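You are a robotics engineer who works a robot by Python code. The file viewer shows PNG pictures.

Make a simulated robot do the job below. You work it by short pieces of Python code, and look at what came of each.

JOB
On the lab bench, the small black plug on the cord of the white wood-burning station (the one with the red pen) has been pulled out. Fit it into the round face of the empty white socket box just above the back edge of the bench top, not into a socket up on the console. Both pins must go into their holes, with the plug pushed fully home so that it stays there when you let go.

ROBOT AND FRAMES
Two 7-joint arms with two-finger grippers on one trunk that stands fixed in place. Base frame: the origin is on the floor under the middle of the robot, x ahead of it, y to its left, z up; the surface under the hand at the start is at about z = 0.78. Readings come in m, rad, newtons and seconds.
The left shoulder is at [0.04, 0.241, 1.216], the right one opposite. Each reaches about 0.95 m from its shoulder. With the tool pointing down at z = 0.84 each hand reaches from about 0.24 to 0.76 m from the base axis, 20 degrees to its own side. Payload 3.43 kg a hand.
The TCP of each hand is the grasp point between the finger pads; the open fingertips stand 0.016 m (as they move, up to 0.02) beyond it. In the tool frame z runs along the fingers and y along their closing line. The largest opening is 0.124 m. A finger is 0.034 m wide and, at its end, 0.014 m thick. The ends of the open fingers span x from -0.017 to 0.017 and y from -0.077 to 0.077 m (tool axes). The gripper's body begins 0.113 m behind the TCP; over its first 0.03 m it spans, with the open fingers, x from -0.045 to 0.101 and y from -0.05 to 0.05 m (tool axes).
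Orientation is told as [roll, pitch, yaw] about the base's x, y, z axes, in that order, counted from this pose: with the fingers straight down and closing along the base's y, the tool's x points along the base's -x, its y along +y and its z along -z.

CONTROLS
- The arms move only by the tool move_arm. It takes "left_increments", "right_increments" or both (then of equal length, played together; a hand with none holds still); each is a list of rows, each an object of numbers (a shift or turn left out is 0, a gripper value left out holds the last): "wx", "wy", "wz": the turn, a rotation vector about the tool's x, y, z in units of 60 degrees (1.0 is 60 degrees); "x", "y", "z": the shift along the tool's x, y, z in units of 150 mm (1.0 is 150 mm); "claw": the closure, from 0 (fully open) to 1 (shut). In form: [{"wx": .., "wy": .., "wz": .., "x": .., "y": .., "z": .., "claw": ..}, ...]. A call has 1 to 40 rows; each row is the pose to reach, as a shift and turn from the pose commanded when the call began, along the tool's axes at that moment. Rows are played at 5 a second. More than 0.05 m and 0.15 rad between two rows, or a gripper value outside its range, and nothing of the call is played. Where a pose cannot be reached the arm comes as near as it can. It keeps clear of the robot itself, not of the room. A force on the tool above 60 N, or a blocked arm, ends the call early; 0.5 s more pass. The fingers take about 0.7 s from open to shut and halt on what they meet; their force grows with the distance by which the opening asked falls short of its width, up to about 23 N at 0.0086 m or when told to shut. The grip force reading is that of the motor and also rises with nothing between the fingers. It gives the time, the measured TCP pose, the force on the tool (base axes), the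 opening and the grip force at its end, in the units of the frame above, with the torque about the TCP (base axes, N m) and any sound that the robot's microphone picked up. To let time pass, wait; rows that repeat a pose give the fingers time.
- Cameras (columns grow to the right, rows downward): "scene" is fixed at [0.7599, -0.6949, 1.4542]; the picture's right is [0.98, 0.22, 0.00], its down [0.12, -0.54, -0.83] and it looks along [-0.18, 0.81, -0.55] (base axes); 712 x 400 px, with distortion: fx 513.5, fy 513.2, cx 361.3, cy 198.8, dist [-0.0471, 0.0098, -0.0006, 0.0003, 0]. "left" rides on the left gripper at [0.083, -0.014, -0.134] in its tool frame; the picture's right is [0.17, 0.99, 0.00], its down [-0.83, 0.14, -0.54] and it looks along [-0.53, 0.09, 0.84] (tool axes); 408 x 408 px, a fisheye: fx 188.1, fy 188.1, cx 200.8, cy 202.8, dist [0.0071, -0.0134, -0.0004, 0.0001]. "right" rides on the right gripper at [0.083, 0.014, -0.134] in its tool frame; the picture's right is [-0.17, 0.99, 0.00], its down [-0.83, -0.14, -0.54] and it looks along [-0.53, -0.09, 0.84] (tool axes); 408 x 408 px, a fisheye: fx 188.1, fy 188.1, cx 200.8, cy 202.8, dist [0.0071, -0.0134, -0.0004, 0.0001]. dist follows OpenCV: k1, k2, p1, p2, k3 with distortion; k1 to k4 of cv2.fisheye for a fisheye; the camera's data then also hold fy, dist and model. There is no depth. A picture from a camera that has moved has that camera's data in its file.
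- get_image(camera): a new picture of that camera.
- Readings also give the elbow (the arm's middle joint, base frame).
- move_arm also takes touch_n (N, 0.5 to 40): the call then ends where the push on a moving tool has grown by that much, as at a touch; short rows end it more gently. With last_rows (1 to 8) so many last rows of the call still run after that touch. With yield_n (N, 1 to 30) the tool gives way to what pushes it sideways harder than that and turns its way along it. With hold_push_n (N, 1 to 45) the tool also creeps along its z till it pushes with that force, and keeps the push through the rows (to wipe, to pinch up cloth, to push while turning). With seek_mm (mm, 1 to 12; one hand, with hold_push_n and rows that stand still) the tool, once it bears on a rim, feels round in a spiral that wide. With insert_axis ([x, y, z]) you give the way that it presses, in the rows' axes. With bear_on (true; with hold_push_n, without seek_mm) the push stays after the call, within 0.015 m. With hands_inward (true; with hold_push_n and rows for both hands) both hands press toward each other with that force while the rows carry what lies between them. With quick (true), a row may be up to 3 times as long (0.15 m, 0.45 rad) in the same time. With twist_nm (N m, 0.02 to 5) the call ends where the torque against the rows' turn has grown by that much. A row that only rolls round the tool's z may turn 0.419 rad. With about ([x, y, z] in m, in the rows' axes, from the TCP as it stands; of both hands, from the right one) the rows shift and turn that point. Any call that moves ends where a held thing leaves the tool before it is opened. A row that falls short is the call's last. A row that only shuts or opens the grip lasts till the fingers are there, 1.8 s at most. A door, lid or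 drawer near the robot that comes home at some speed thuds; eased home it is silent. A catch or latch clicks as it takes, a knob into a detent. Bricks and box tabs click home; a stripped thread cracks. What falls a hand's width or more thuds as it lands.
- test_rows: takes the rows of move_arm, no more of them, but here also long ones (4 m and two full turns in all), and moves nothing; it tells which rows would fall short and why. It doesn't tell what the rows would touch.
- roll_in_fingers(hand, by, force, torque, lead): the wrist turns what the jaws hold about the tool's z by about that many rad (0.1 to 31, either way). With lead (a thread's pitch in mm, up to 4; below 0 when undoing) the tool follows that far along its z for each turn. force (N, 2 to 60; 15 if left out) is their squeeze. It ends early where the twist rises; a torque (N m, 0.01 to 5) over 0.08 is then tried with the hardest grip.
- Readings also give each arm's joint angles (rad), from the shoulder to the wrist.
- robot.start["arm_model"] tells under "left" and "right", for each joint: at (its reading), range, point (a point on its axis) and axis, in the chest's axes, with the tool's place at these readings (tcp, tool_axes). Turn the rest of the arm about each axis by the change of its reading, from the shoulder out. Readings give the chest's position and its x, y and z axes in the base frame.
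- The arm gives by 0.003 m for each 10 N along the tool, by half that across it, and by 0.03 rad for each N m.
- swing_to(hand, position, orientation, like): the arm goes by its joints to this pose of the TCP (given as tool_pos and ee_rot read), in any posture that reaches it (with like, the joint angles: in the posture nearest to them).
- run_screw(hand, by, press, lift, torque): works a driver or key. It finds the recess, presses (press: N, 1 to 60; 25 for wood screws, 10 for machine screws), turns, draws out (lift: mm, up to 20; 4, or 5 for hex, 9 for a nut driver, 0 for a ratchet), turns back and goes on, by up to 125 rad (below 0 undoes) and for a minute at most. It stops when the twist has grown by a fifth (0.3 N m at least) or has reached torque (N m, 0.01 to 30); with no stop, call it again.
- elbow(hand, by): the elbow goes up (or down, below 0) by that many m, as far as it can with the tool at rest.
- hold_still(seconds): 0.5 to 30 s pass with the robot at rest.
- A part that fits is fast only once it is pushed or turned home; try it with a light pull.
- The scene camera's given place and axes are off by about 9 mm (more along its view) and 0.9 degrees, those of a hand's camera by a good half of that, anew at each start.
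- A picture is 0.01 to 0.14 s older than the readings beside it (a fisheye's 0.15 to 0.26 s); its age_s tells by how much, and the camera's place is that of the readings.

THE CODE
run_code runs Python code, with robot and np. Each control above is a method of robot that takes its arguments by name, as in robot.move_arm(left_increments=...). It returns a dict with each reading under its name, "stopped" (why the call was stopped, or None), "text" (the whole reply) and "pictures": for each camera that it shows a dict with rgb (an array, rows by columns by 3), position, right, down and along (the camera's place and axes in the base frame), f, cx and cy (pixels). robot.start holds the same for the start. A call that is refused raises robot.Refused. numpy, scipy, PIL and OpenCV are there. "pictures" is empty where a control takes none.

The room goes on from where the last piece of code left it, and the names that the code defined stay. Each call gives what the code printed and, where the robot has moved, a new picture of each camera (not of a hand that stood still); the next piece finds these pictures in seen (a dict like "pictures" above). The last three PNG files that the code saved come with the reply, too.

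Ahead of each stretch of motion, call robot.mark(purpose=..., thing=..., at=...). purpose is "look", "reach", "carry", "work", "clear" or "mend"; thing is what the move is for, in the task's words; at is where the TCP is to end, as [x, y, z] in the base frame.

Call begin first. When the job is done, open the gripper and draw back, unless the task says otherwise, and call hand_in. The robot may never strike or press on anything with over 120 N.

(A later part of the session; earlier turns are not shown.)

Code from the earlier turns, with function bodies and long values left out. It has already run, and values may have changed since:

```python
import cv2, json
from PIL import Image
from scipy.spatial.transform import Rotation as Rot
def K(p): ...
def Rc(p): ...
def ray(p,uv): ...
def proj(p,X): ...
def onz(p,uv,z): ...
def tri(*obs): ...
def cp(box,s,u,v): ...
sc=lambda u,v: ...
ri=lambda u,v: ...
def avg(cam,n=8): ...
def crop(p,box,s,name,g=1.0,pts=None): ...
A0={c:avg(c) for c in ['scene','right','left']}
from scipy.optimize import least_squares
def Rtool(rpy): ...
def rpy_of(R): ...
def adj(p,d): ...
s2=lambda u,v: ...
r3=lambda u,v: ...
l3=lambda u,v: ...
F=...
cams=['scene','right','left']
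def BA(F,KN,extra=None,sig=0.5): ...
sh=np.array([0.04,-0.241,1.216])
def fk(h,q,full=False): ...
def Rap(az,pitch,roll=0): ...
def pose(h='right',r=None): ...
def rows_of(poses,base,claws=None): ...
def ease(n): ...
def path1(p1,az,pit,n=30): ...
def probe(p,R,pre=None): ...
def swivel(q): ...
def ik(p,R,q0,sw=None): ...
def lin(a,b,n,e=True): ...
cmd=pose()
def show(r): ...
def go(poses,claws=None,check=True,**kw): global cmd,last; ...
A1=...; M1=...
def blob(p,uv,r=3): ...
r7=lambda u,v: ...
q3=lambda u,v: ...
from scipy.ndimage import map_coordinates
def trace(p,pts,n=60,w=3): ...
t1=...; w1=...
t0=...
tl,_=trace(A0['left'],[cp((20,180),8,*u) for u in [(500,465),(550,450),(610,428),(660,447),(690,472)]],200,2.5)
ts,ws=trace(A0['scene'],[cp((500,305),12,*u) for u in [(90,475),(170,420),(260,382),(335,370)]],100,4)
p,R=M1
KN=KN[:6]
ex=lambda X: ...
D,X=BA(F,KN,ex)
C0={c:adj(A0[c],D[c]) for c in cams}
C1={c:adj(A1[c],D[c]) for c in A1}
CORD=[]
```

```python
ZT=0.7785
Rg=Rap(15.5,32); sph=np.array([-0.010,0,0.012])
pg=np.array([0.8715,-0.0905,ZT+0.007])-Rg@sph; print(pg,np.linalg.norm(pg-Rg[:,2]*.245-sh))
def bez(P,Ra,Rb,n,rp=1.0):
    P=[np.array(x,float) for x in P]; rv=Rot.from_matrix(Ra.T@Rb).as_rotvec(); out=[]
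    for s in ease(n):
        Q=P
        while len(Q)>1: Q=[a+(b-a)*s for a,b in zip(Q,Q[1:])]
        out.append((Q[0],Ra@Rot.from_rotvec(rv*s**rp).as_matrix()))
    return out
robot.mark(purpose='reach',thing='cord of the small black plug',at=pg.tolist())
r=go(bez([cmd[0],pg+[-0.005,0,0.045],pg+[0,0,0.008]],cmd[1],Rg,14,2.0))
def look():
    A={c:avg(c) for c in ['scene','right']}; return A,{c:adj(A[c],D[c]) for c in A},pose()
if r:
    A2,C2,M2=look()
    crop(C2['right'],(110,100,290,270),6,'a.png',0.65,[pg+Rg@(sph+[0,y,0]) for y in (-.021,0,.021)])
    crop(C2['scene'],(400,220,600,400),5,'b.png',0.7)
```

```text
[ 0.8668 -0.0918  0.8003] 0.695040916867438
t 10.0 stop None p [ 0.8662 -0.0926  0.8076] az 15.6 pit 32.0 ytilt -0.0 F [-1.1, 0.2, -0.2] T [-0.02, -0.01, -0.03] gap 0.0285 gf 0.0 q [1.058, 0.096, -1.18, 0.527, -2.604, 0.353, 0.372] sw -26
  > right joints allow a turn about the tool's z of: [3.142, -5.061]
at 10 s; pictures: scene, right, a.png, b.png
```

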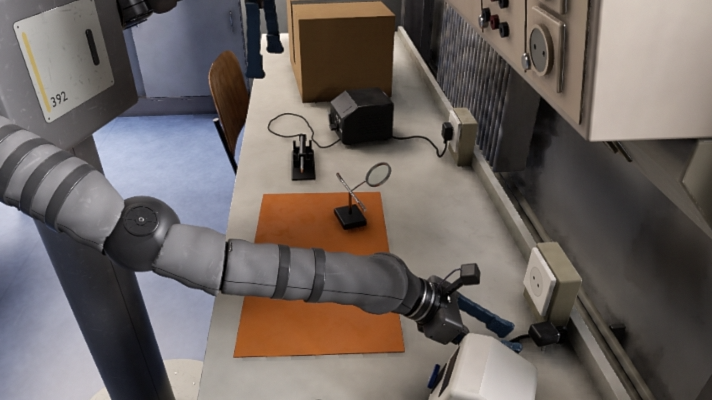

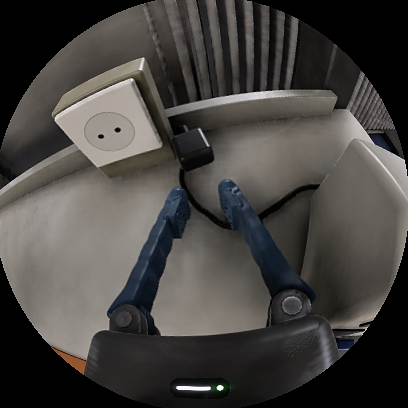

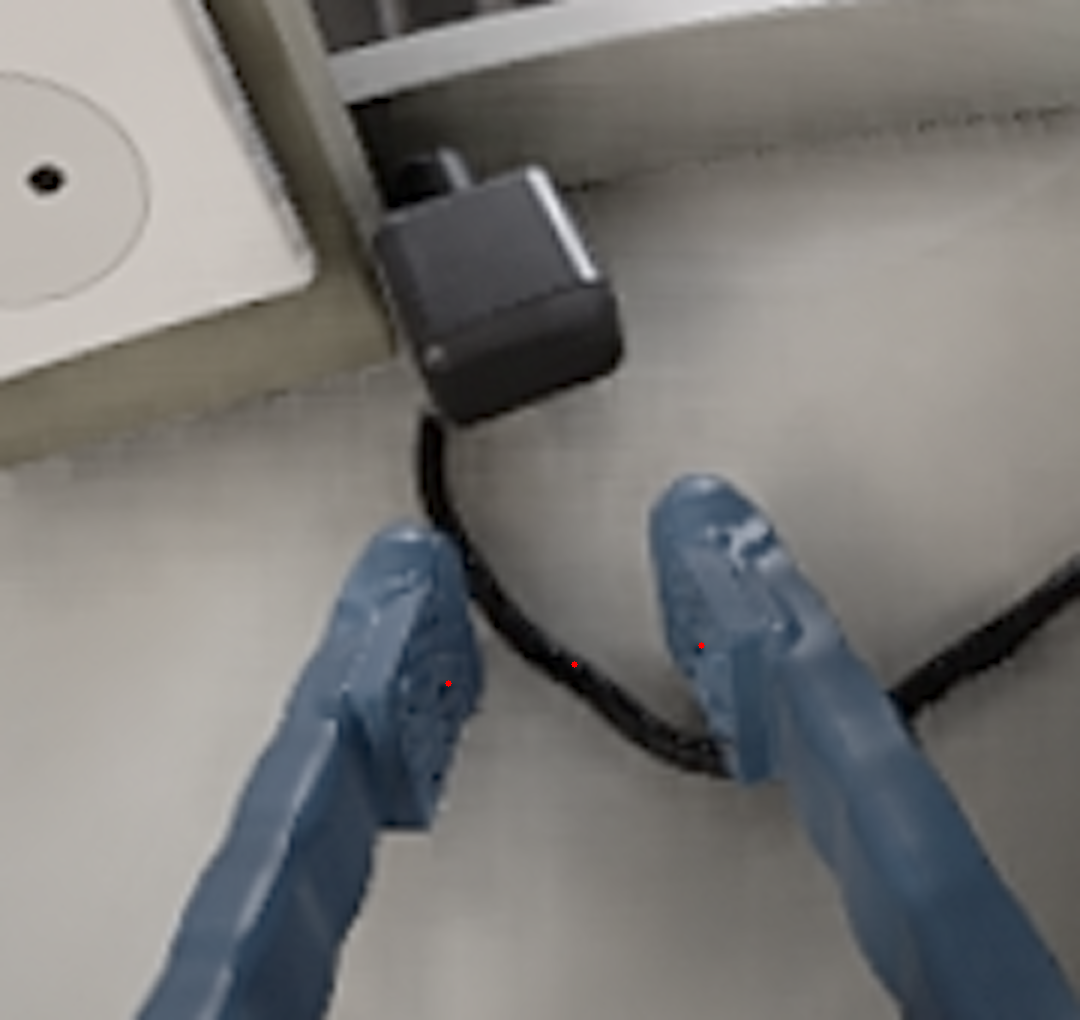

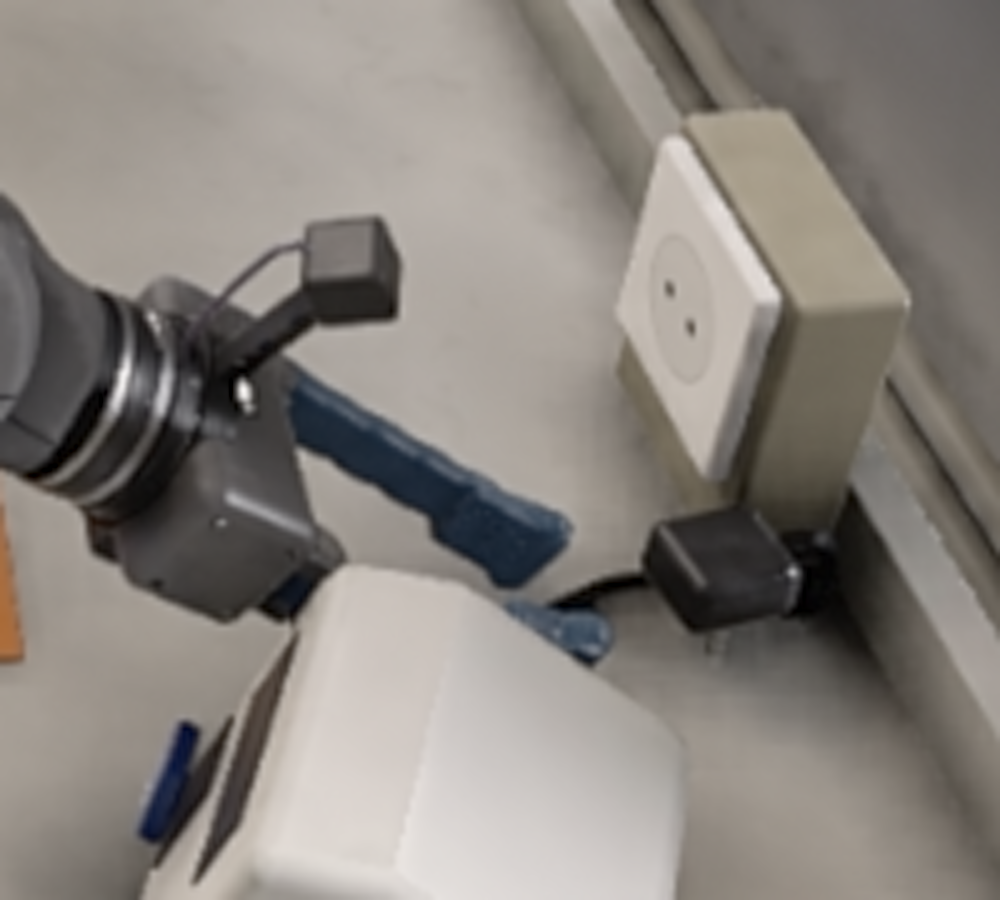

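```python
pc=cmd[0].copy()
r=go([(pc+np.array([min(i,4)*0.0005,min(i,4)*0.0006,-0.001*i]),Rg) for i in range(1,13)],touch_n=2.5)
```

```text
t 12.4 stop stopped in row 10 (right hand): the force on the tool changed by as much as was asked; the commanded pose now lies on the row's line, as far along as the tool got p [ 0.8685 -0.0902  0.8009] az 15.5 pit 32.0 ytilt -0.0 F [-0.1, -0.8, 0.4] T [0.03, -0.03, -0.01] gap 0.0285 gf 0.1 q [1.072, 0.045, -1.192, 0.419, -2.487, 0.293, 0.288] sw -26
  > right joints allow a turn about the tool's z of: [3.316, -5.061]
  > stopped in row 10 (right hand): the force on the tool changed by as much as was asked; the commanded pose now lies on the row's line, as far along as the tool got
at 12 s; pictures: scene, right
```

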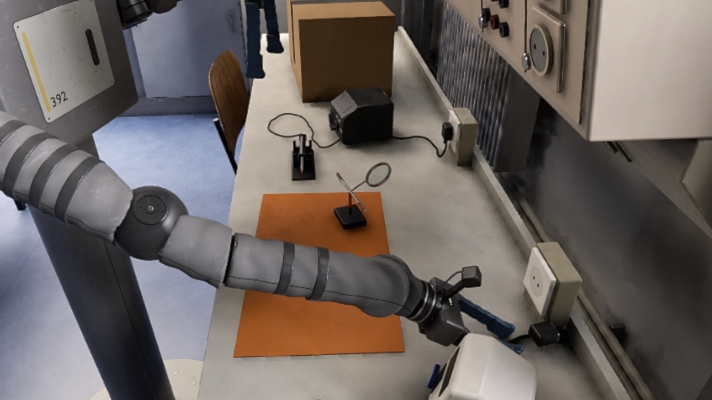

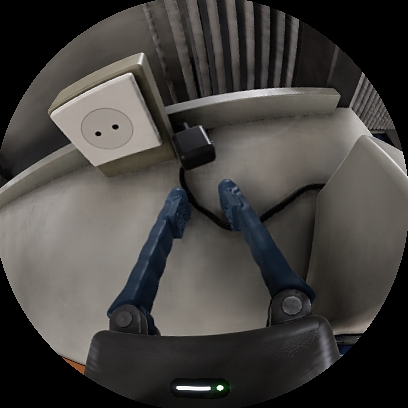

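```python
pc=cmd[0].copy(); Rk=cmd[1]
r=go([(pc+[0,0,-0.0007],Rk)]*5,[0.85,0.93,1,1,1])
A3,C3,M3=look()
crop(C3['right'],(130,110,290,270),6,'a.png',0.55)
```

```text
t 19.2 stop None p [ 0.8688 -0.0904  0.8016] az 15.4 pit 32.0 ytilt 0.0 F [0.5, -1.2, 0.0] T [0.01, 0.0, 0.05] gap 0.008 gf 7.1 q [1.072, 0.047, -1.192, 0.417, -2.48, 0.291, 0.283] sw -26
  > right joints allow a turn about the tool's z of: [3.316, -5.061]
at 19 s; pictures: scene, right, a.png
```

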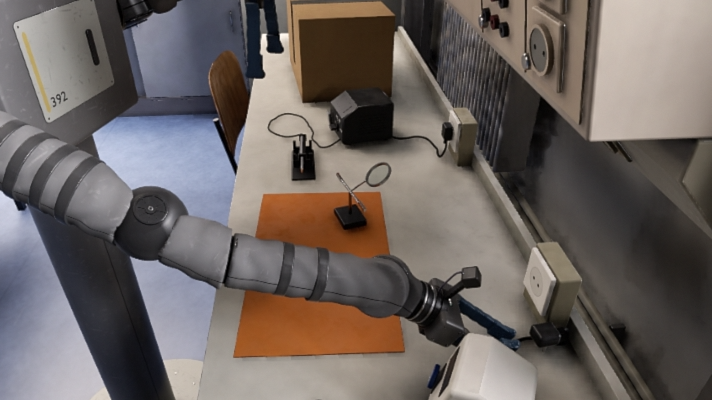

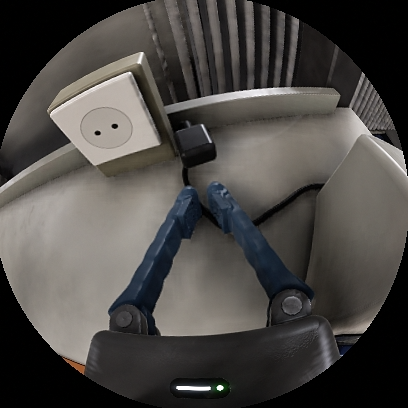

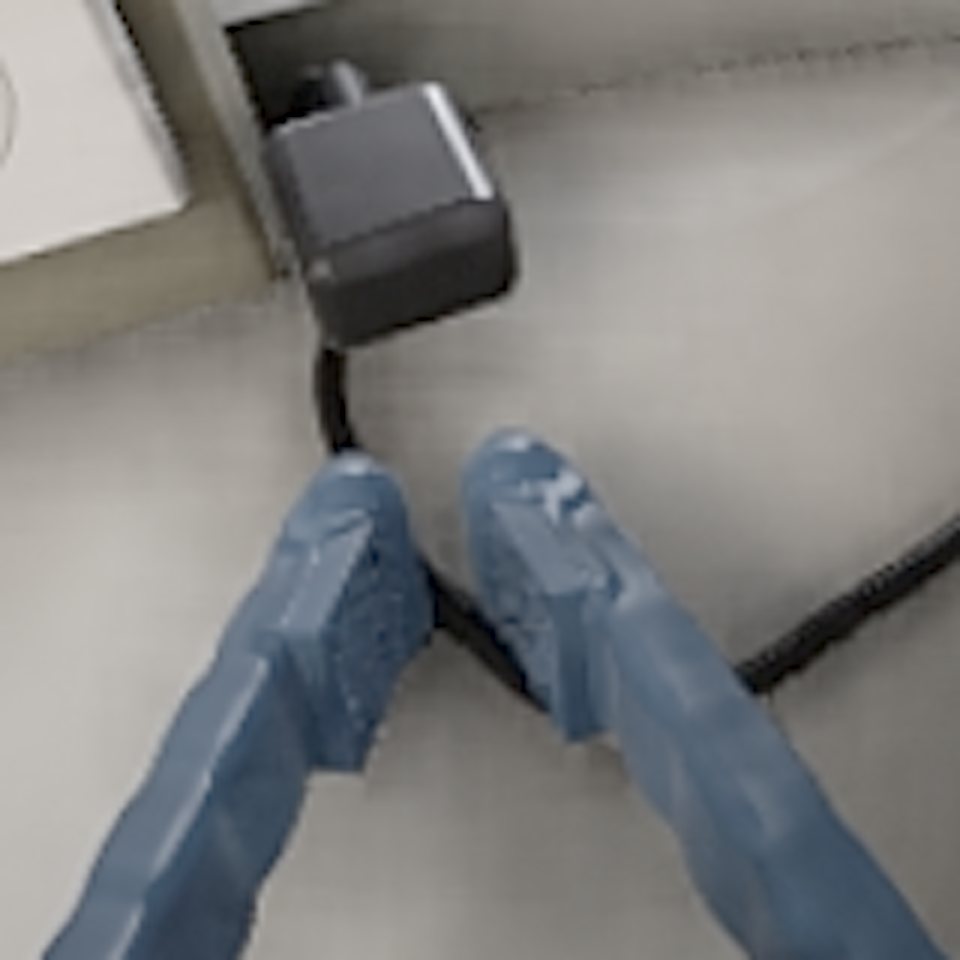

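```python
g=robot.get_image(camera='right'); print(g['text'])
r=robot.hold_still(seconds=0.5); last=r; show(r)
A3,C3,M3=look()
crop(C3['right'],(165,165,245,245),12,'a.png',0.5)
crop(C3['scene'],(480,305,570,365),12,'b.png',0.5)
```

```text
taken
t 19.8 stop None p [ 0.8688 -0.0904  0.8016] az 15.4 pit 32.0 ytilt 0.0 F [0.9, -0.6, 0.5] T [0.03, 0.01, 0.05] gap 0.008 gf 7.0 q [1.072, 0.047, -1.192, 0.417, -2.48, 0.291, 0.283] sw -26
at 20 s; pictures: scene, a.png, b.png
```

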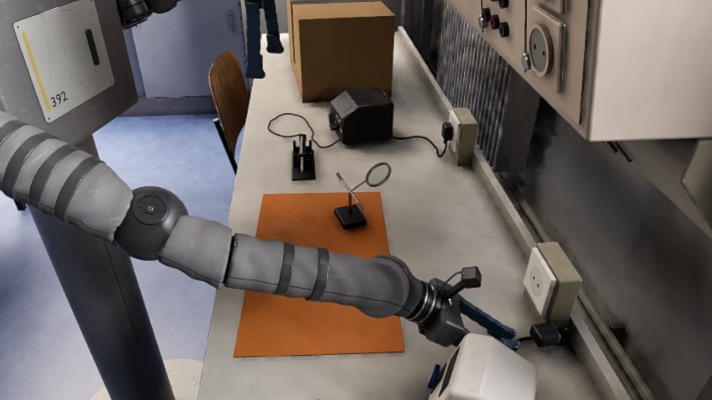

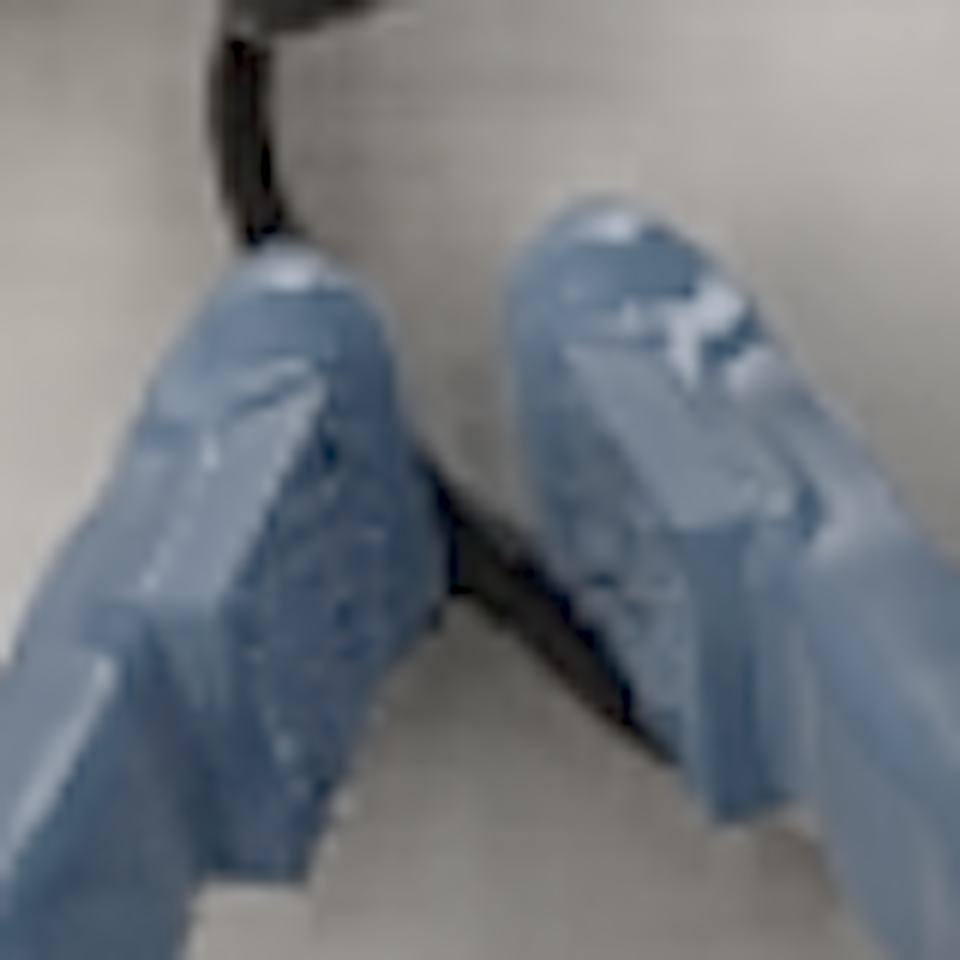

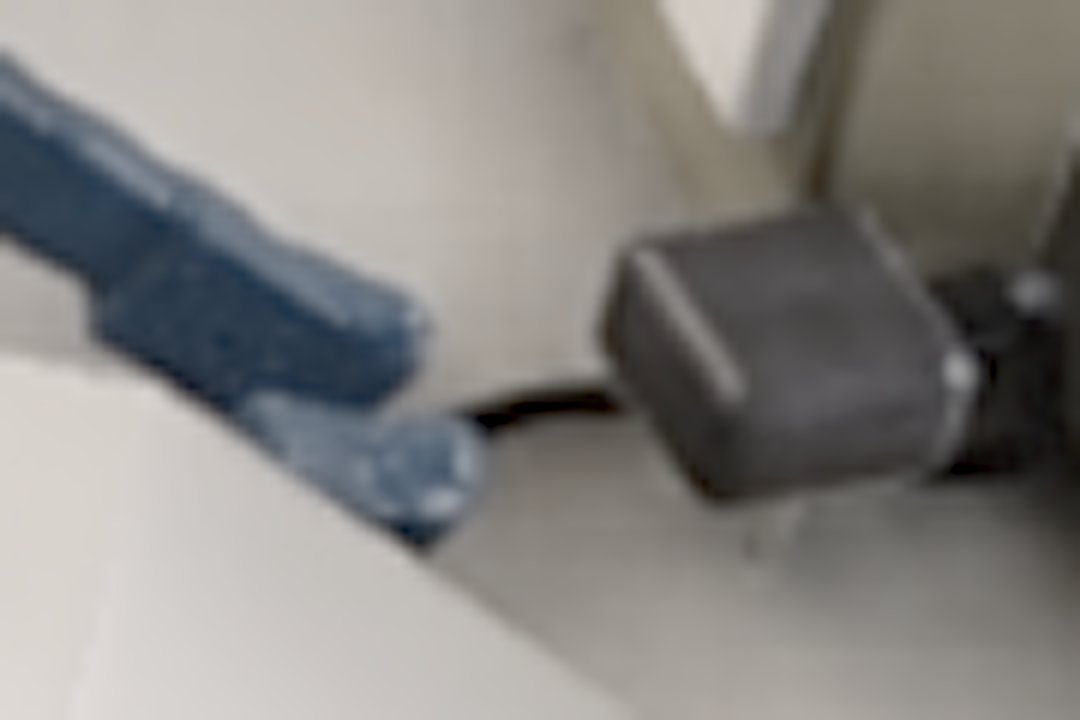

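```python
s0=cmd[0]+cmd[1]@sph; print(s0)
def about(c0,c1,Ra,Rb,off,n,e=True):
    return [(c-R@off,R) for c,R in lin((np.array(c0),Ra),(np.array(c1),Rb),n,e)]
pth=about(s0,s0+[-0.042,-0.006,0.0015],cmd[1],Rap(15.5,39),sph,10)
robot.mark(purpose='work',thing='cord of the small black plug (pull the plug into reach)',at=pth[-1][0].tolist())
r=go(pth)
if r:
    A4,C4,M4=look()
    crop(C4['right'],(130,100,330,270),5,'a.png',0.55)
    crop(C4['scene'],(460,295,580,365),9,'b.png',0.5)
```

```text
[ 0.8732 -0.0889  0.7854]
t 22.1 stop None p [ 0.8306 -0.0967  0.8024] az 15.2 pit 38.7 ytilt 0.4 F [3.8, -2.6, 0.2] T [-0.05, -0.08, 0.09] gap 0.008 gf 6.9 q [1.037, 0.229, -1.229, 0.824, -2.71, 0.623, 0.422] sw -23
  > right joints allow a turn about the tool's z of: [2.793, -4.887]
at 22 s; pictures: scene, right, a.png, b.png
```

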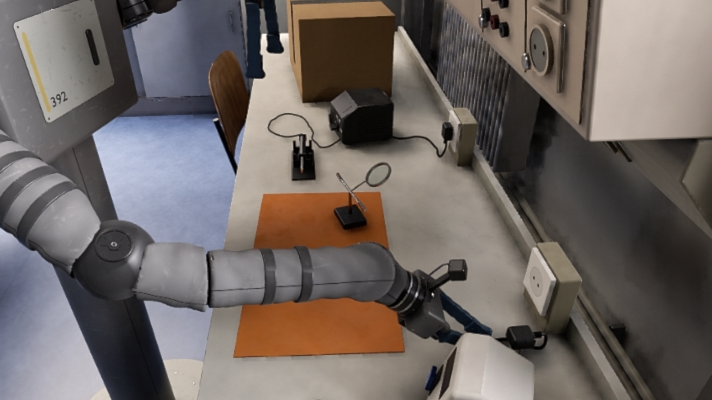

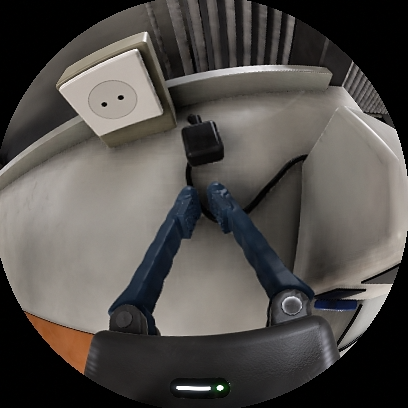

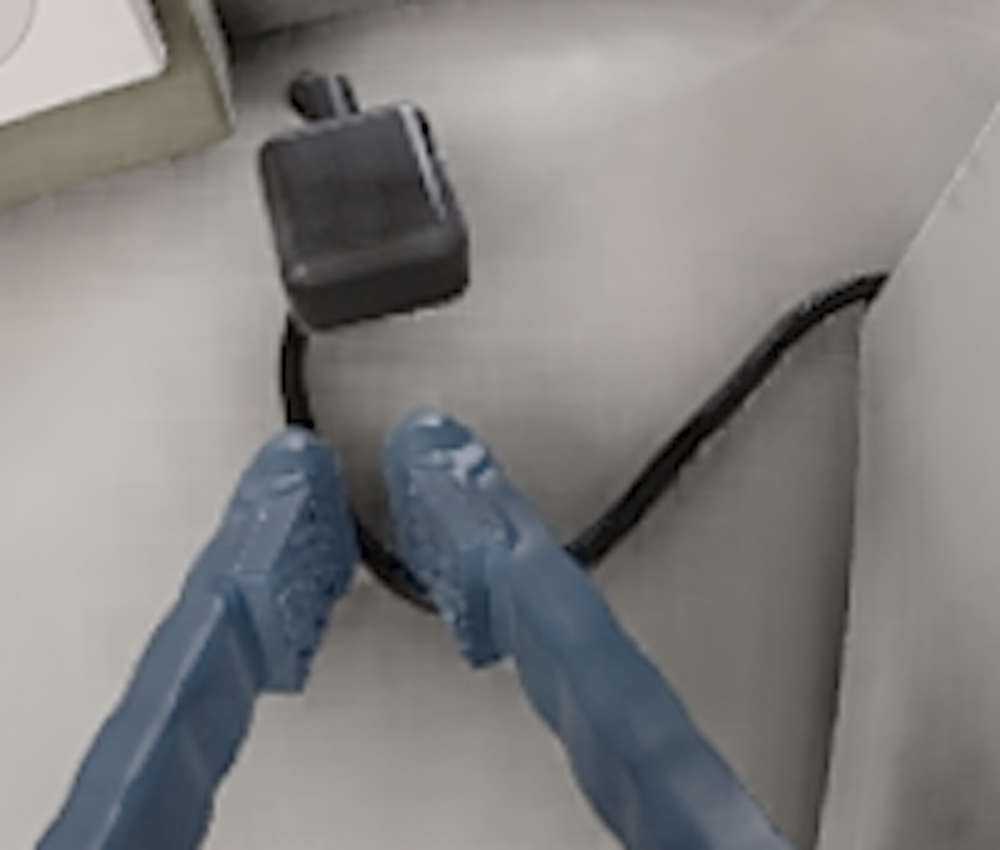

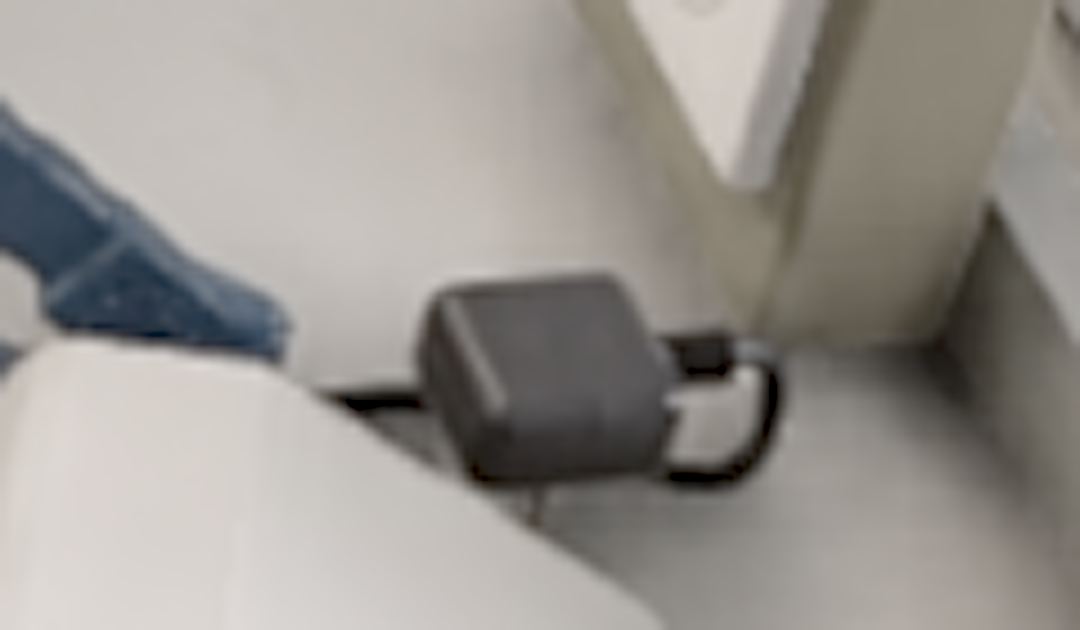

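```python
def shift(a,b,box):
    x=a['f32'].mean(2)[box[1]:box[3],box[0]:box[2]].astype(np.float32); y=b['f32'].mean(2).astype(np.float32)
    M=np.array([[1,0,box[0]],[0,1,box[1]]],np.float32)
    res=cv2.matchTemplate(y,x,cv2.TM_CCOEFF_NORMED); _,_,_,l=cv2.minMaxLoc(res); M[:,2]=l
    _,M=cv2.findTransformECC(x,y,M,cv2.MOTION_TRANSLATION); return M[:,2]-box[:2]
print('knob',shift(A0['scene'],A4['scene'],(422,362,450,396)),'back',shift(A0['scene'],A4['scene'],(520,360,545,396)))
crop(C4['right'],(0,0,408,408),3,'a.png',0.65)
for uv in [(293,330),(293,400),(365,545),(430,605),(575,565),(660,470),(740,385),(810,315),(880,285)]: print(onz(C4['right'],cp((130,100),5,*uv),0.781))
for a,b in [((440,297),(298,270)),((600,280),(268,150)),((668,385),(408,110)),((497,408),(440,238))]: print('plug',tri((C4['scene'],cp((460,295),9,*a)),(C4['right'],cp((130,100),5,*b))))
r=robot.hold_still(seconds=1.0); last=r; show(r)
```

```text
knob [-1.6108  2.3501] back [-1.0734  2.9998]
[ 0.8798 -0.071   0.781 ]
[ 0.8631 -0.0741  0.781 ]
[ 0.8336 -0.094   0.781 ]
[ 0.8232 -0.1082  0.781 ]
[ 0.8342 -0.135   0.781 ]
[ 0.8556 -0.1506  0.781 ]
[ 0.8767 -0.1673  0.781 ]
[ 0.8964 -0.1841  0.781 ]
[ 0.9074 -0.2024  0.781 ]
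plug (array([ 0.8707, -0.0812,  0.82  ]), [array([ 0.0135, -0.0105]), array([0.0137, 0.0284])])
plug (array([ 0.8994, -0.0695,  0.8188]), [array([-0.1101,  0.1265]), array([-0.1553, -0.2308])])
plug (array([ 0.9094, -0.0953,  0.8213]), [array([-0.4537,  0.463 ]), array([-0.536 , -0.9134])])
plug (array([ 0.8804, -0.1048,  0.819 ]), [array([-0.2182,  0.1538]), array([-0.1878, -0.4382])])
t 23.2 stop None p [ 0.8305 -0.0966  0.8025] az 15.2 pit 38.7 ytilt 0.4 F [2.5, -2.7, 0.1] T [-0.04, -0.05, 0.07] gap 0.008 gf 6.8 q [1.037, 0.229, -1.229, 0.824, -2.709, 0.625, 0.421] sw -23
at 23 s; pictures: scene, a.png
```

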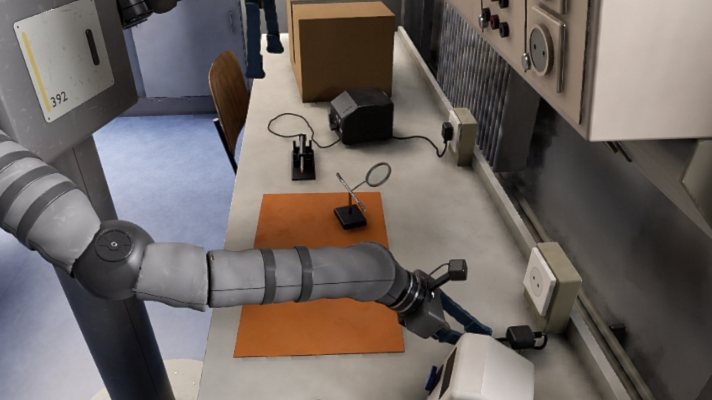

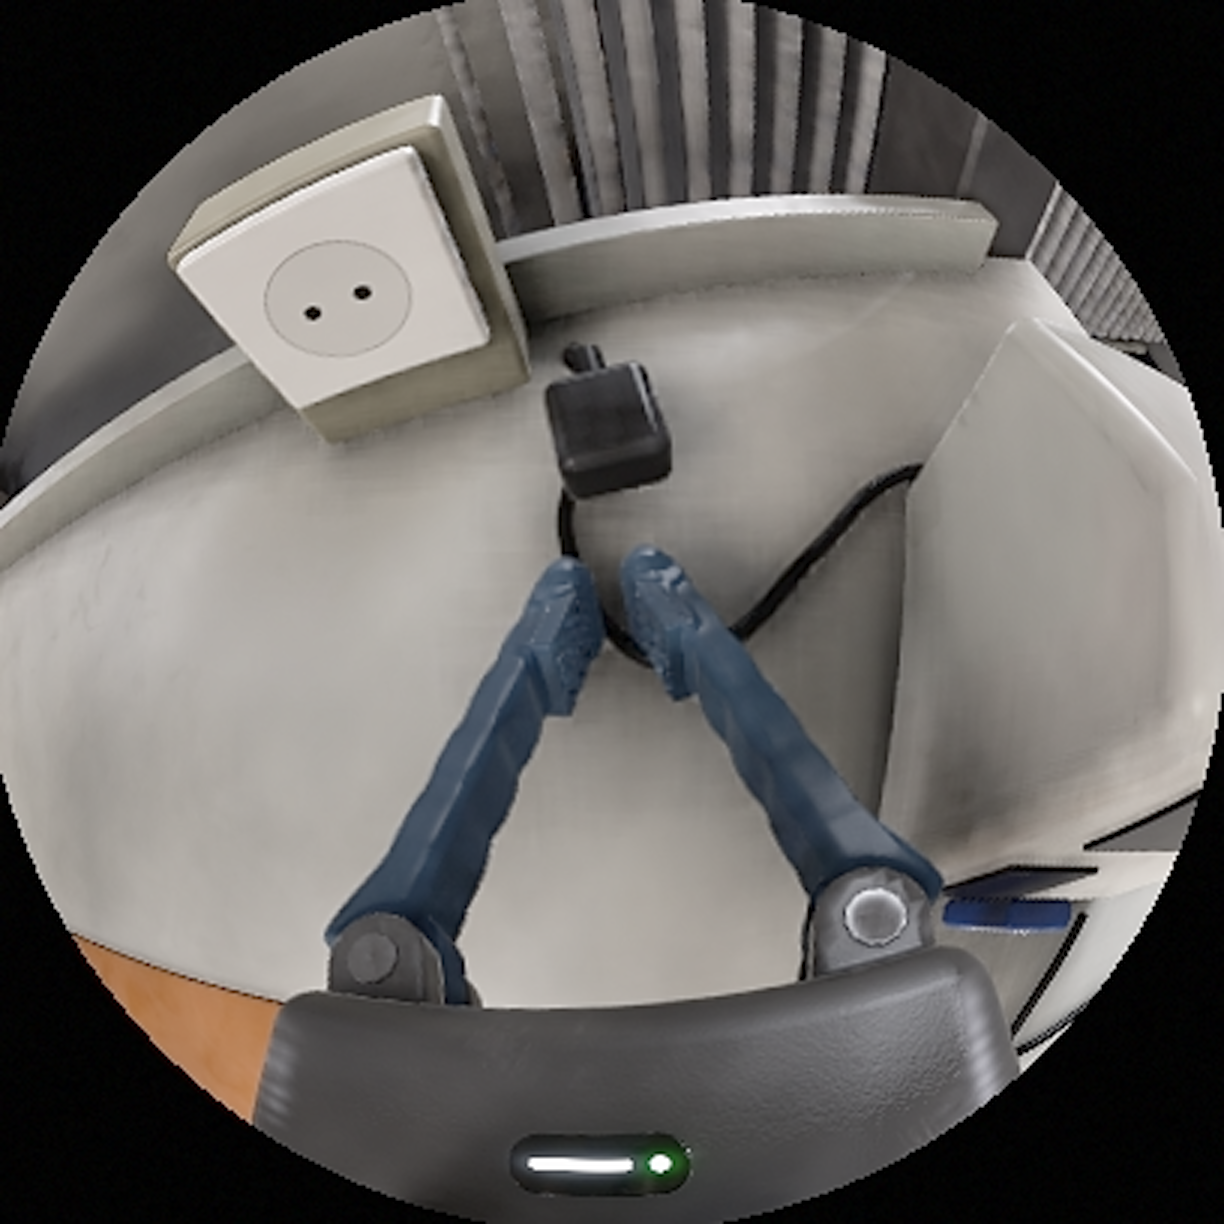

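```python
for A in [A1,A2,A3,A4]:
    print('knob',shift(A0['scene'],A['scene'],(422,362,450,396)),'back',shift(A0['scene'],A['scene'],(520,360,545,396)),'sock',shift(A0['scene'],A['scene'],(525,245,580,300)))
ims=[]
for A in [A0,A3,A4]:
    crop(A['scene'],(390,290,560,400),4,'t.png',0.8); ims.append(np.array(Image.open('t.png')))
Image.fromarray(np.vstack(ims)).save('a.png')
import os; os.remove('t.png')
p,R=M1
crop(C1['scene'],(365,215,465,315),10,'b.png',0.6,[p+R@[x,y,z] for x in(-.03,.03) for y in (.04,.05) for z in (-.113,-.143)])
```

```text
knob [-0.1316  0.2623] back [-0.0173 -0.1797] sock [-0.0059 -0.0793]
knob [-0.1811  0.0709] back [ 0.2006 -0.3166] sock [-0.0222 -0.1067]
knob [-0.1236 -0.0466] back [0.1403 0.0226] sock [-0.0502 -0.1297]
knob [-1.6108  2.3501] back [-1.0734  2.9998] sock [-0.0203 -0.0848]
at 23 s; pictures: a.png, b.png
```

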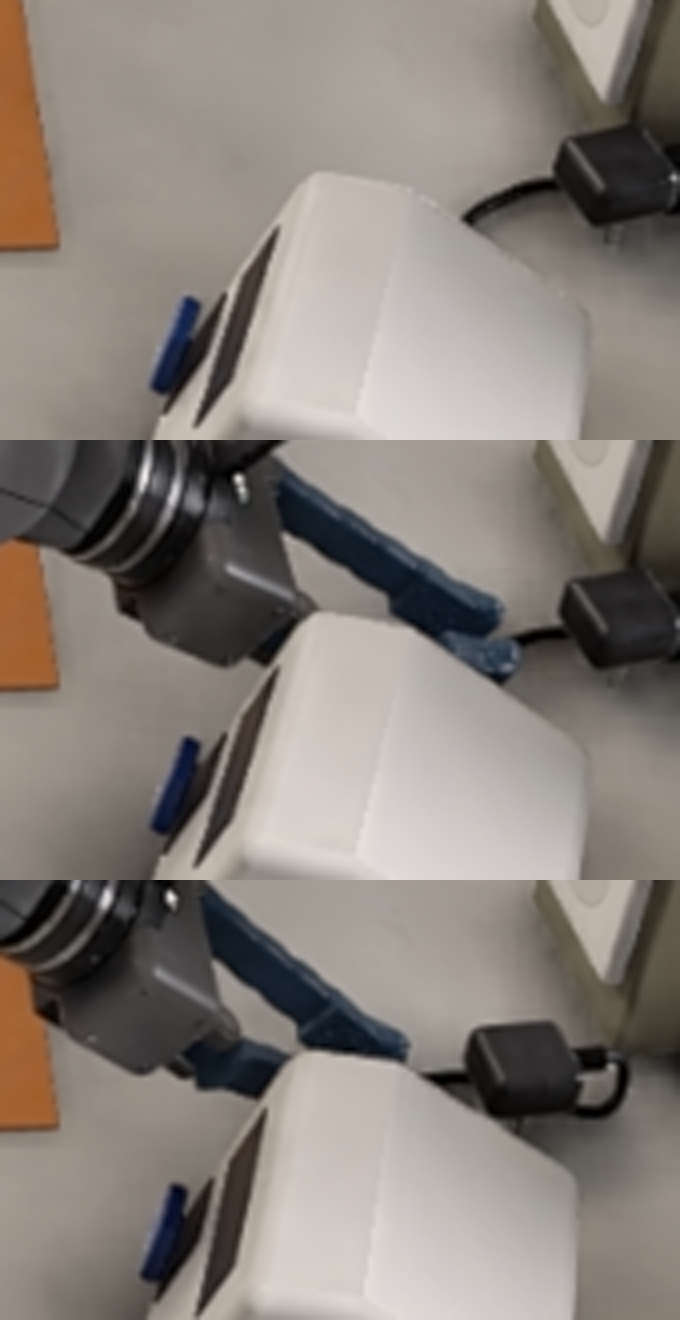

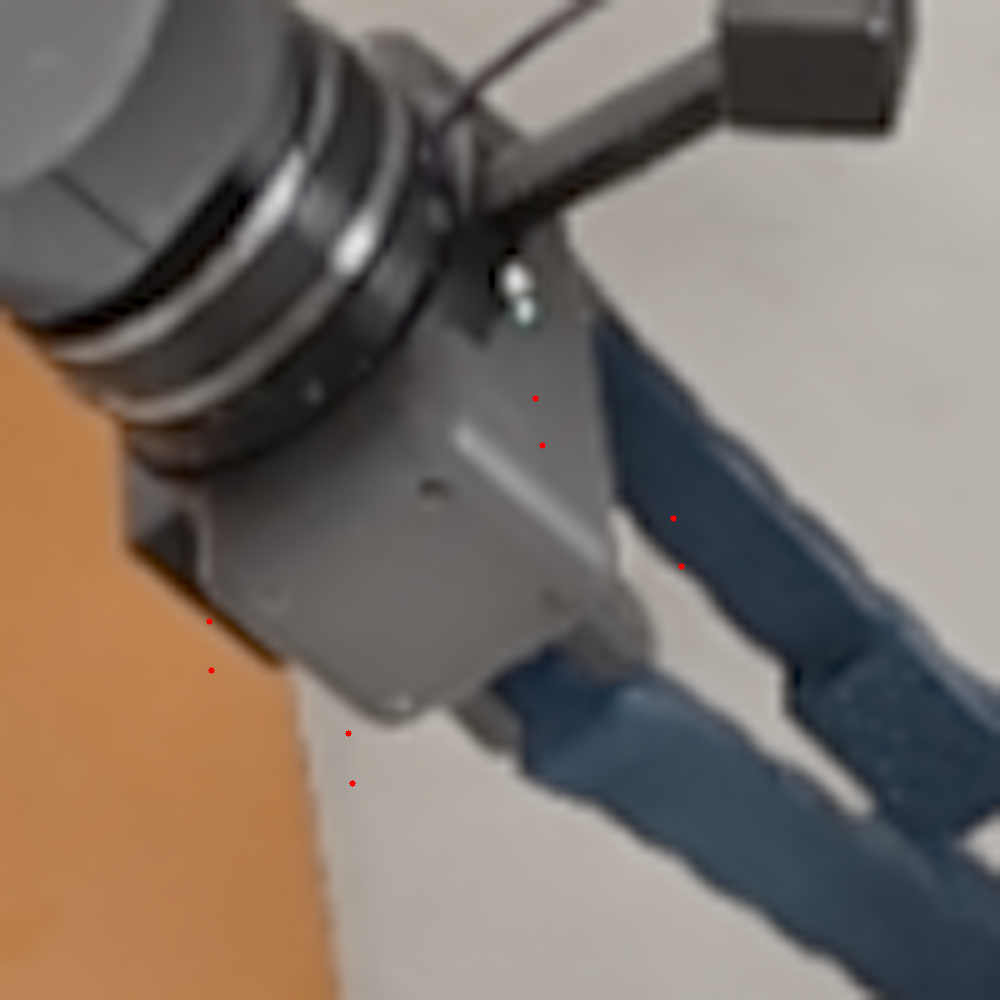

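```python
pc,Rk=cmd
r=go([(pc+np.array([0.003,-0.0033,0])*s,Rk) for s in (0.5,1,1,1,1)])
```

```text
t 24.2 stop None p [ 0.8316 -0.0981  0.8028] az 15.4 pit 38.7 ytilt 0.1 F [1.8, -1.1, 0.2] T [-0.03, -0.05, 0.04] gap 0.0076 gf 6.8 q [1.04, 0.225, -1.229, 0.808, -2.684, 0.614, 0.403] sw -23
  > right joints allow a turn about the tool's z of: [2.967, -4.887]
at 24 s; pictures: scene
```

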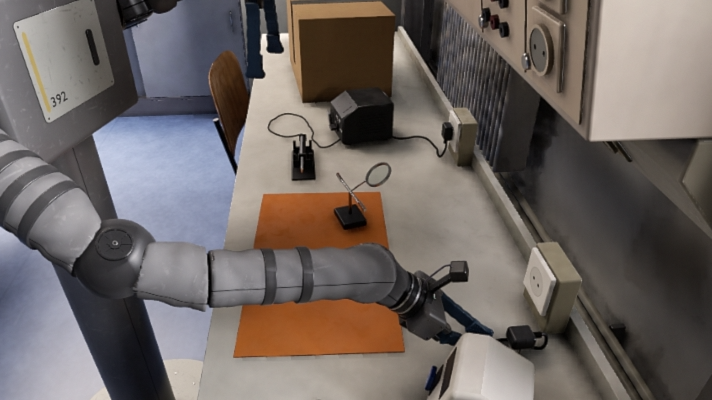

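```python
robot.mark(purpose='clear',thing='cord of the small black plug',at=cmd[0].tolist())
r=go([cmd]*2,[0.82,0.82])
A5,C5,M5=look()
crop(C5['right'],(130,100,330,270),5,'a.png',0.55)
crop(C5['scene'],(460,295,580,365),9,'b.png',0.5)
```

```text
t 25.2 stop None p [ 0.8315 -0.0981  0.8027] az 15.4 pit 38.7 ytilt 0.1 F [-0.2, -0.2, -0.4] T [0.01, 0.01, 0.0] gap 0.0216 gf 0.1 q [1.04, 0.225, -1.229, 0.808, -2.684, 0.613, 0.403] sw -23
  > right joints allow a turn about the tool's z of: [2.967, -4.887]
at 25 s; pictures: scene, right, a.png, b.png
```

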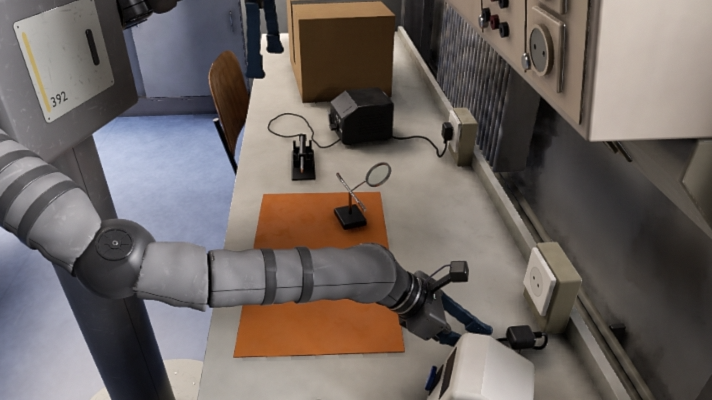

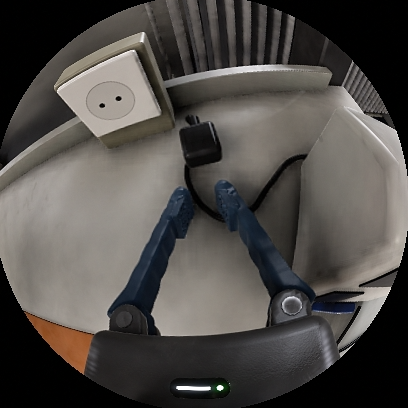

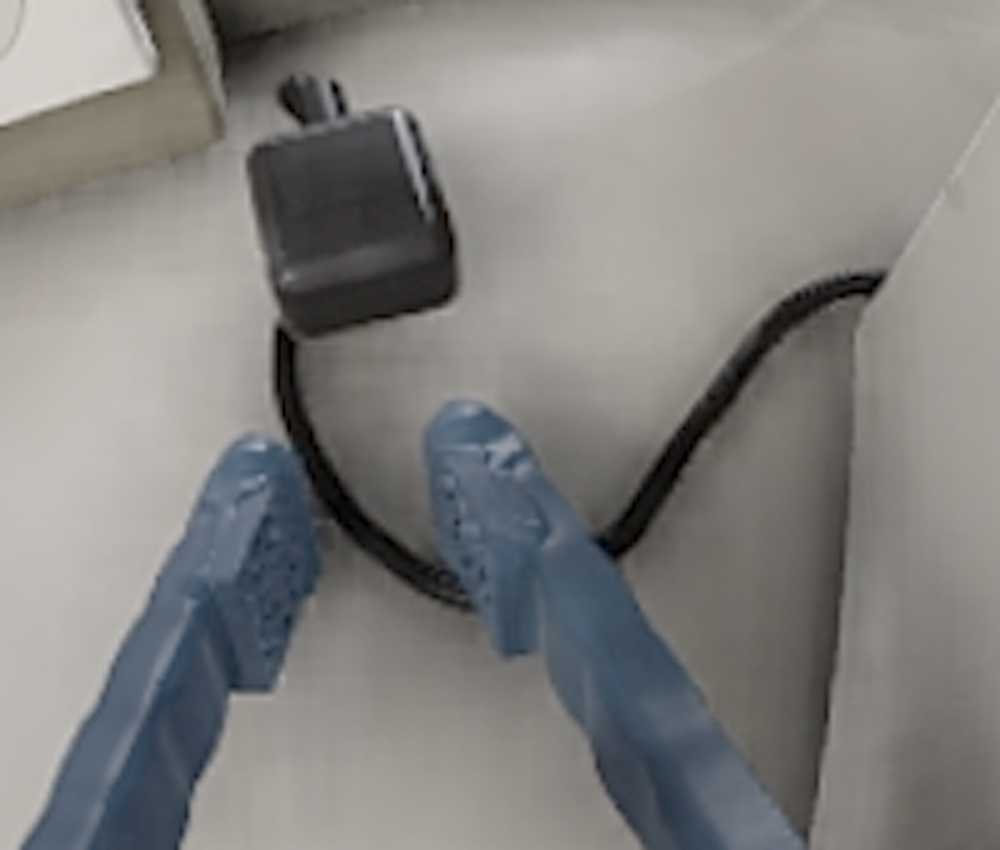

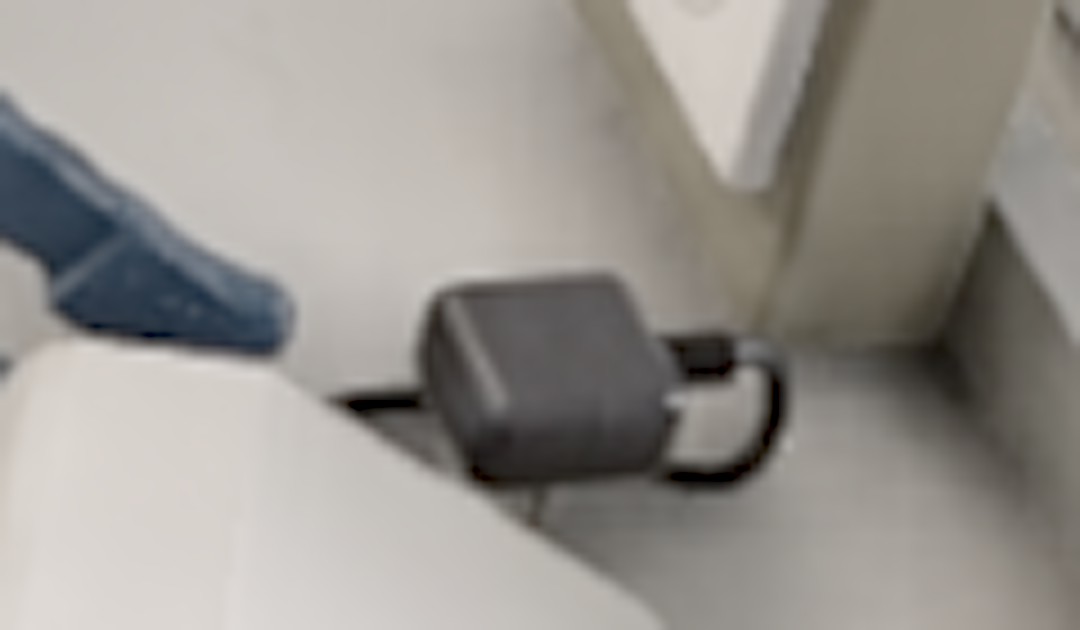

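```python
for A in [A2,A4]:
    for n in ['hL','hR']: F[n].append(('right',A['right'],blob(A['right'],proj(adj(A['right'],D['right']),X[n]),6)))
D,X=BA(F,KN,ex)
CC=lambda A:{c:adj(A[c],D[c]) for c in A}
C0,C1,C2,C3,C4,C5=[CC(A) for A in (A0,A1,A2,A3,A4,A5)]
# plug frame: columns w (pin line), c (cord exit), p (pins); origin at body centre
def sdf(Q,dim):
    q=np.abs(Q)-(np.array(dim[:3])/2-dim[3]); return np.linalg.norm(np.maximum(q,0),axis=-1)+np.minimum(q.max(-1),0)-dim[3]
def raymin(o,d,c,R,dim):
    o=(o-c)@R; d=d@R; t0=-(o*d).sum(1); ts=t0[:,None]+np.linspace(-.03,.03,121)[None]
    return sdf(o[:,None]+d[:,None]*ts[...,None],dim).min(1)
def rays(P,uvs):
    L=[ray(P,u) for u in uvs]; return np.array([a for a,b in L]),np.array([b for a,b in L])
def Rplug(az): 
    c=np.array([np.cos(np.radians(az)),np.sin(np.radians(az)),0]); p=np.array([0,0,-1.]); return np.array([np.cross(c,p),c,p]).T
O=lambda P,box,s,L:rays(P,[cp(box,s,*u) for u in L])
setA=[O(C0['scene'],(500,305),12,[(342,320),(355,275),(380,236),(470,214),(570,193),(615,203),(660,260),(680,458),(600,470),(470,496),(440,472),(390,402)]),
 O(C1['right'],(120,70),7,[(478,288),(575,233),(618,218),(655,262),(690,320),(696,365),(685,388),(630,410),(565,433),(540,410),(505,345)]),
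 O(C2['right'],(110,100),6,[(372,238),(490,180),(535,165),(575,215),(612,285),(624,345),(612,370),(540,398),(465,426),(435,400),(405,325)])]
setB=[O(C5['right'],(130,100),5,[(246,165),(262,143),(365,112),(400,105),(420,125),(440,180),(457,240),(459,285),(445,305),(375,321),(305,336),(272,290),(258,225)]),
 O(C5['scene'],(460,295),9,[(417,350),(425,305),(445,283),(520,276),(600,272),(625,285),(645,320),(676,420),(660,462),(630,478),(560,483),(490,485),(445,432)])]
def rfit(sets,c,R,dim): return np.concatenate([raymin(o,d,c,R,dim) for o,d in sets])
def f(x):
    return np.r_[rfit(setA,x[0:3],Rplug(30)@Rot.from_rotvec(x[3:6]).as_matrix(),x[12:]),rfit(setB,x[6:9],Rplug(21)@Rot.from_rotvec(x[9:12]).as_matrix(),x[12:])]*1000
o=least_squares(f,[.928,-.071,.809,0,0,0,.89,-.088,.809,0,0,0,.034,.036,.022,.004],x_scale=[.001]*3+[.05]*3+[.001]*3+[.05]*3+[.001]*4,diff_step=None)
print('\n',o.x,np.std(o.fun)); DIM=o.x[12:]; PC=o.x[6:9]; PR=Rplug(21)@Rot.from_rotvec(o.x[9:12]).as_matrix(); print(PR)
PRA=Rplug(30)@Rot.from_rotvec(o.x[3:6]).as_matrix(); print(PRA)
for z in [0.7785,0.781,0.784]: print('pin tip in plug frame',PRA.T@(onz(C0['scene'],cp((500,305),12,515,570),z)-o.x[:3]))
print('bench az',np.degrees(np.arctan2(-(X['m4']-X['m2'])[0],(X['m4']-X['m2'])[1])),np.degrees(np.arctan2(-(X['hL']-X['hR'])[0],(X['hL']-X['hR'])[1])))
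```

```text
cost 20.522247980889087 {'scene': array([-0.0009, -0.0001,  0.0008, -0.0074,  0.0002, -0.0165]), 'right': array([-0.0018, -0.0023, -0.0039,  0.0037, -0.0031,  0.0112]), 'left': array([-0.001 , -0.0001, -0.0013,  0.0033,  0.001 , -0.0015])}
m1 [ 0.4441 -0.2133  0.78  ] [0.0011 0.0013 0.0014] [(0.0, -0.1), (-0.0, 0.0), (-0.3, -0.1)]
m2 [ 0.7109 -0.1363  0.7801] [0.0007 0.0008 0.0014] [(0.2, 0.2), (-0.3, 0.0), (0.3, 0.2), (-0.1, 0.2)]
m3 [0.3105 0.2464 0.78  ] [0.0015 0.0019 0.0014] [(0.2, -0.1), (-0.1, -0.2), (-0.0, -0.1)]
m4 [0.5771 0.3239 0.78  ] [0.0017 0.0019 0.0014] [(-0.4, -0.2), (-0.1, 0.3), (-0.1, -0.2), (-0.0, -0.4)]
p1 [ 0.442  -0.0384  0.7813] [0.0016 0.0013 0.0016] [(-0.8, -0.0), (0.1, 1.6), (0.1, 0.2)]
p2 [ 0.493  -0.0173  0.7812] [0.001  0.0014 0.0016] [(0.1, -0.4), (-0.4, -0.2), (-0.1, 0.1)]
p3 [0.4624 0.0551 0.7821] [0.0012 0.0014 0.0016] [(0.1, 0.2), (0.2, -0.9), (-0.1, 0.2)]
p4 [0.4128 0.0346 0.7824] [0.0012 0.0017 0.0018] [(0.3, 0.6), (0.8, -0.2), (-0.1, -0.4)]
tc [ 0.5006 -0.5222  0.7783] [0.0026 0.0033 0.0023] [(-0.0, 0.3), (0.2, -0.3)]
lens [0.595  0.1955 0.9065] [0.0013 0.0018 0.0018] [(-0.1, 0.1), (0.0, 0.2)]
hL [0.9071 0.0079 0.8571] [0.001  0.0013 0.0014] [(0.1, 0.1), (-0.0, -0.1), (0.2, 0.5), (0.0, -0.1), (-0.3, -0.2)]
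hR [ 0.9133 -0.0101  0.8572] [0.0011 0.0012 0.0014] [(0.2, 0.1), (0.2, -0.2), (0.2, 0.5), (0.1, -0.0), (-0.3, -0.2)]
plug [ 0.9291 -0.0706  0.8194] [0.0026 0.0024 0.0037] [(0.1, -0.0), (-0.5, 0.1), (-0.2, 0.1)]
boxBL [0.9038 0.0451 0.7832] [0.0029 0.0041 0.0049] [(-0.1, -0.4), (-0.3, 0.4), (1.2, 0.4), (0.6, 0.2)]
tc2 [ 1.0915 -0.315   0.7783] [0.0038 0.0025 0.0025] [(-0.1, -0.0), (-0.1, -0.1)]
[ 0.4 -0.8] [-1.   0.3] [-0.6 -0. ] [-0.6  0.2] [ 0.7 -0.6] [ 0.5 -1.6] [-0.8 -0.3] [ 0.4 -1.5] [-0.4  0.2] [-0.2  0.2] [ 1.  -0.3] 
 [ 0.9299 -0.0706  0.8096  0.0183 -0.0227  0.024   0.8913 -0.0879  0.8102  0.0438 -0.0554  0.0195  0.0344  0.0386  0.0227  0.0051] 0.35603880243646235
[[-0.3407  0.9399 -0.0217]
 [ 0.9385  0.3387 -0.0672]
 [-0.0558 -0.0432 -0.9975]]
[[-0.4791  0.8777 -0.0049]
 [ 0.8774  0.4788 -0.0287]
 [-0.0229 -0.0181 -0.9996]]
pin tip in plug frame [-0.0124 -0.0024  0.0315]
pin tip in plug frame [-0.0141 -0.0041  0.029 ]
pin tip in plug frame [-0.0162 -0.0061  0.0261]
bench az 16.22050397736527 18.898514813181805
at 25 s; pictures: none, as the robot has not moved
```

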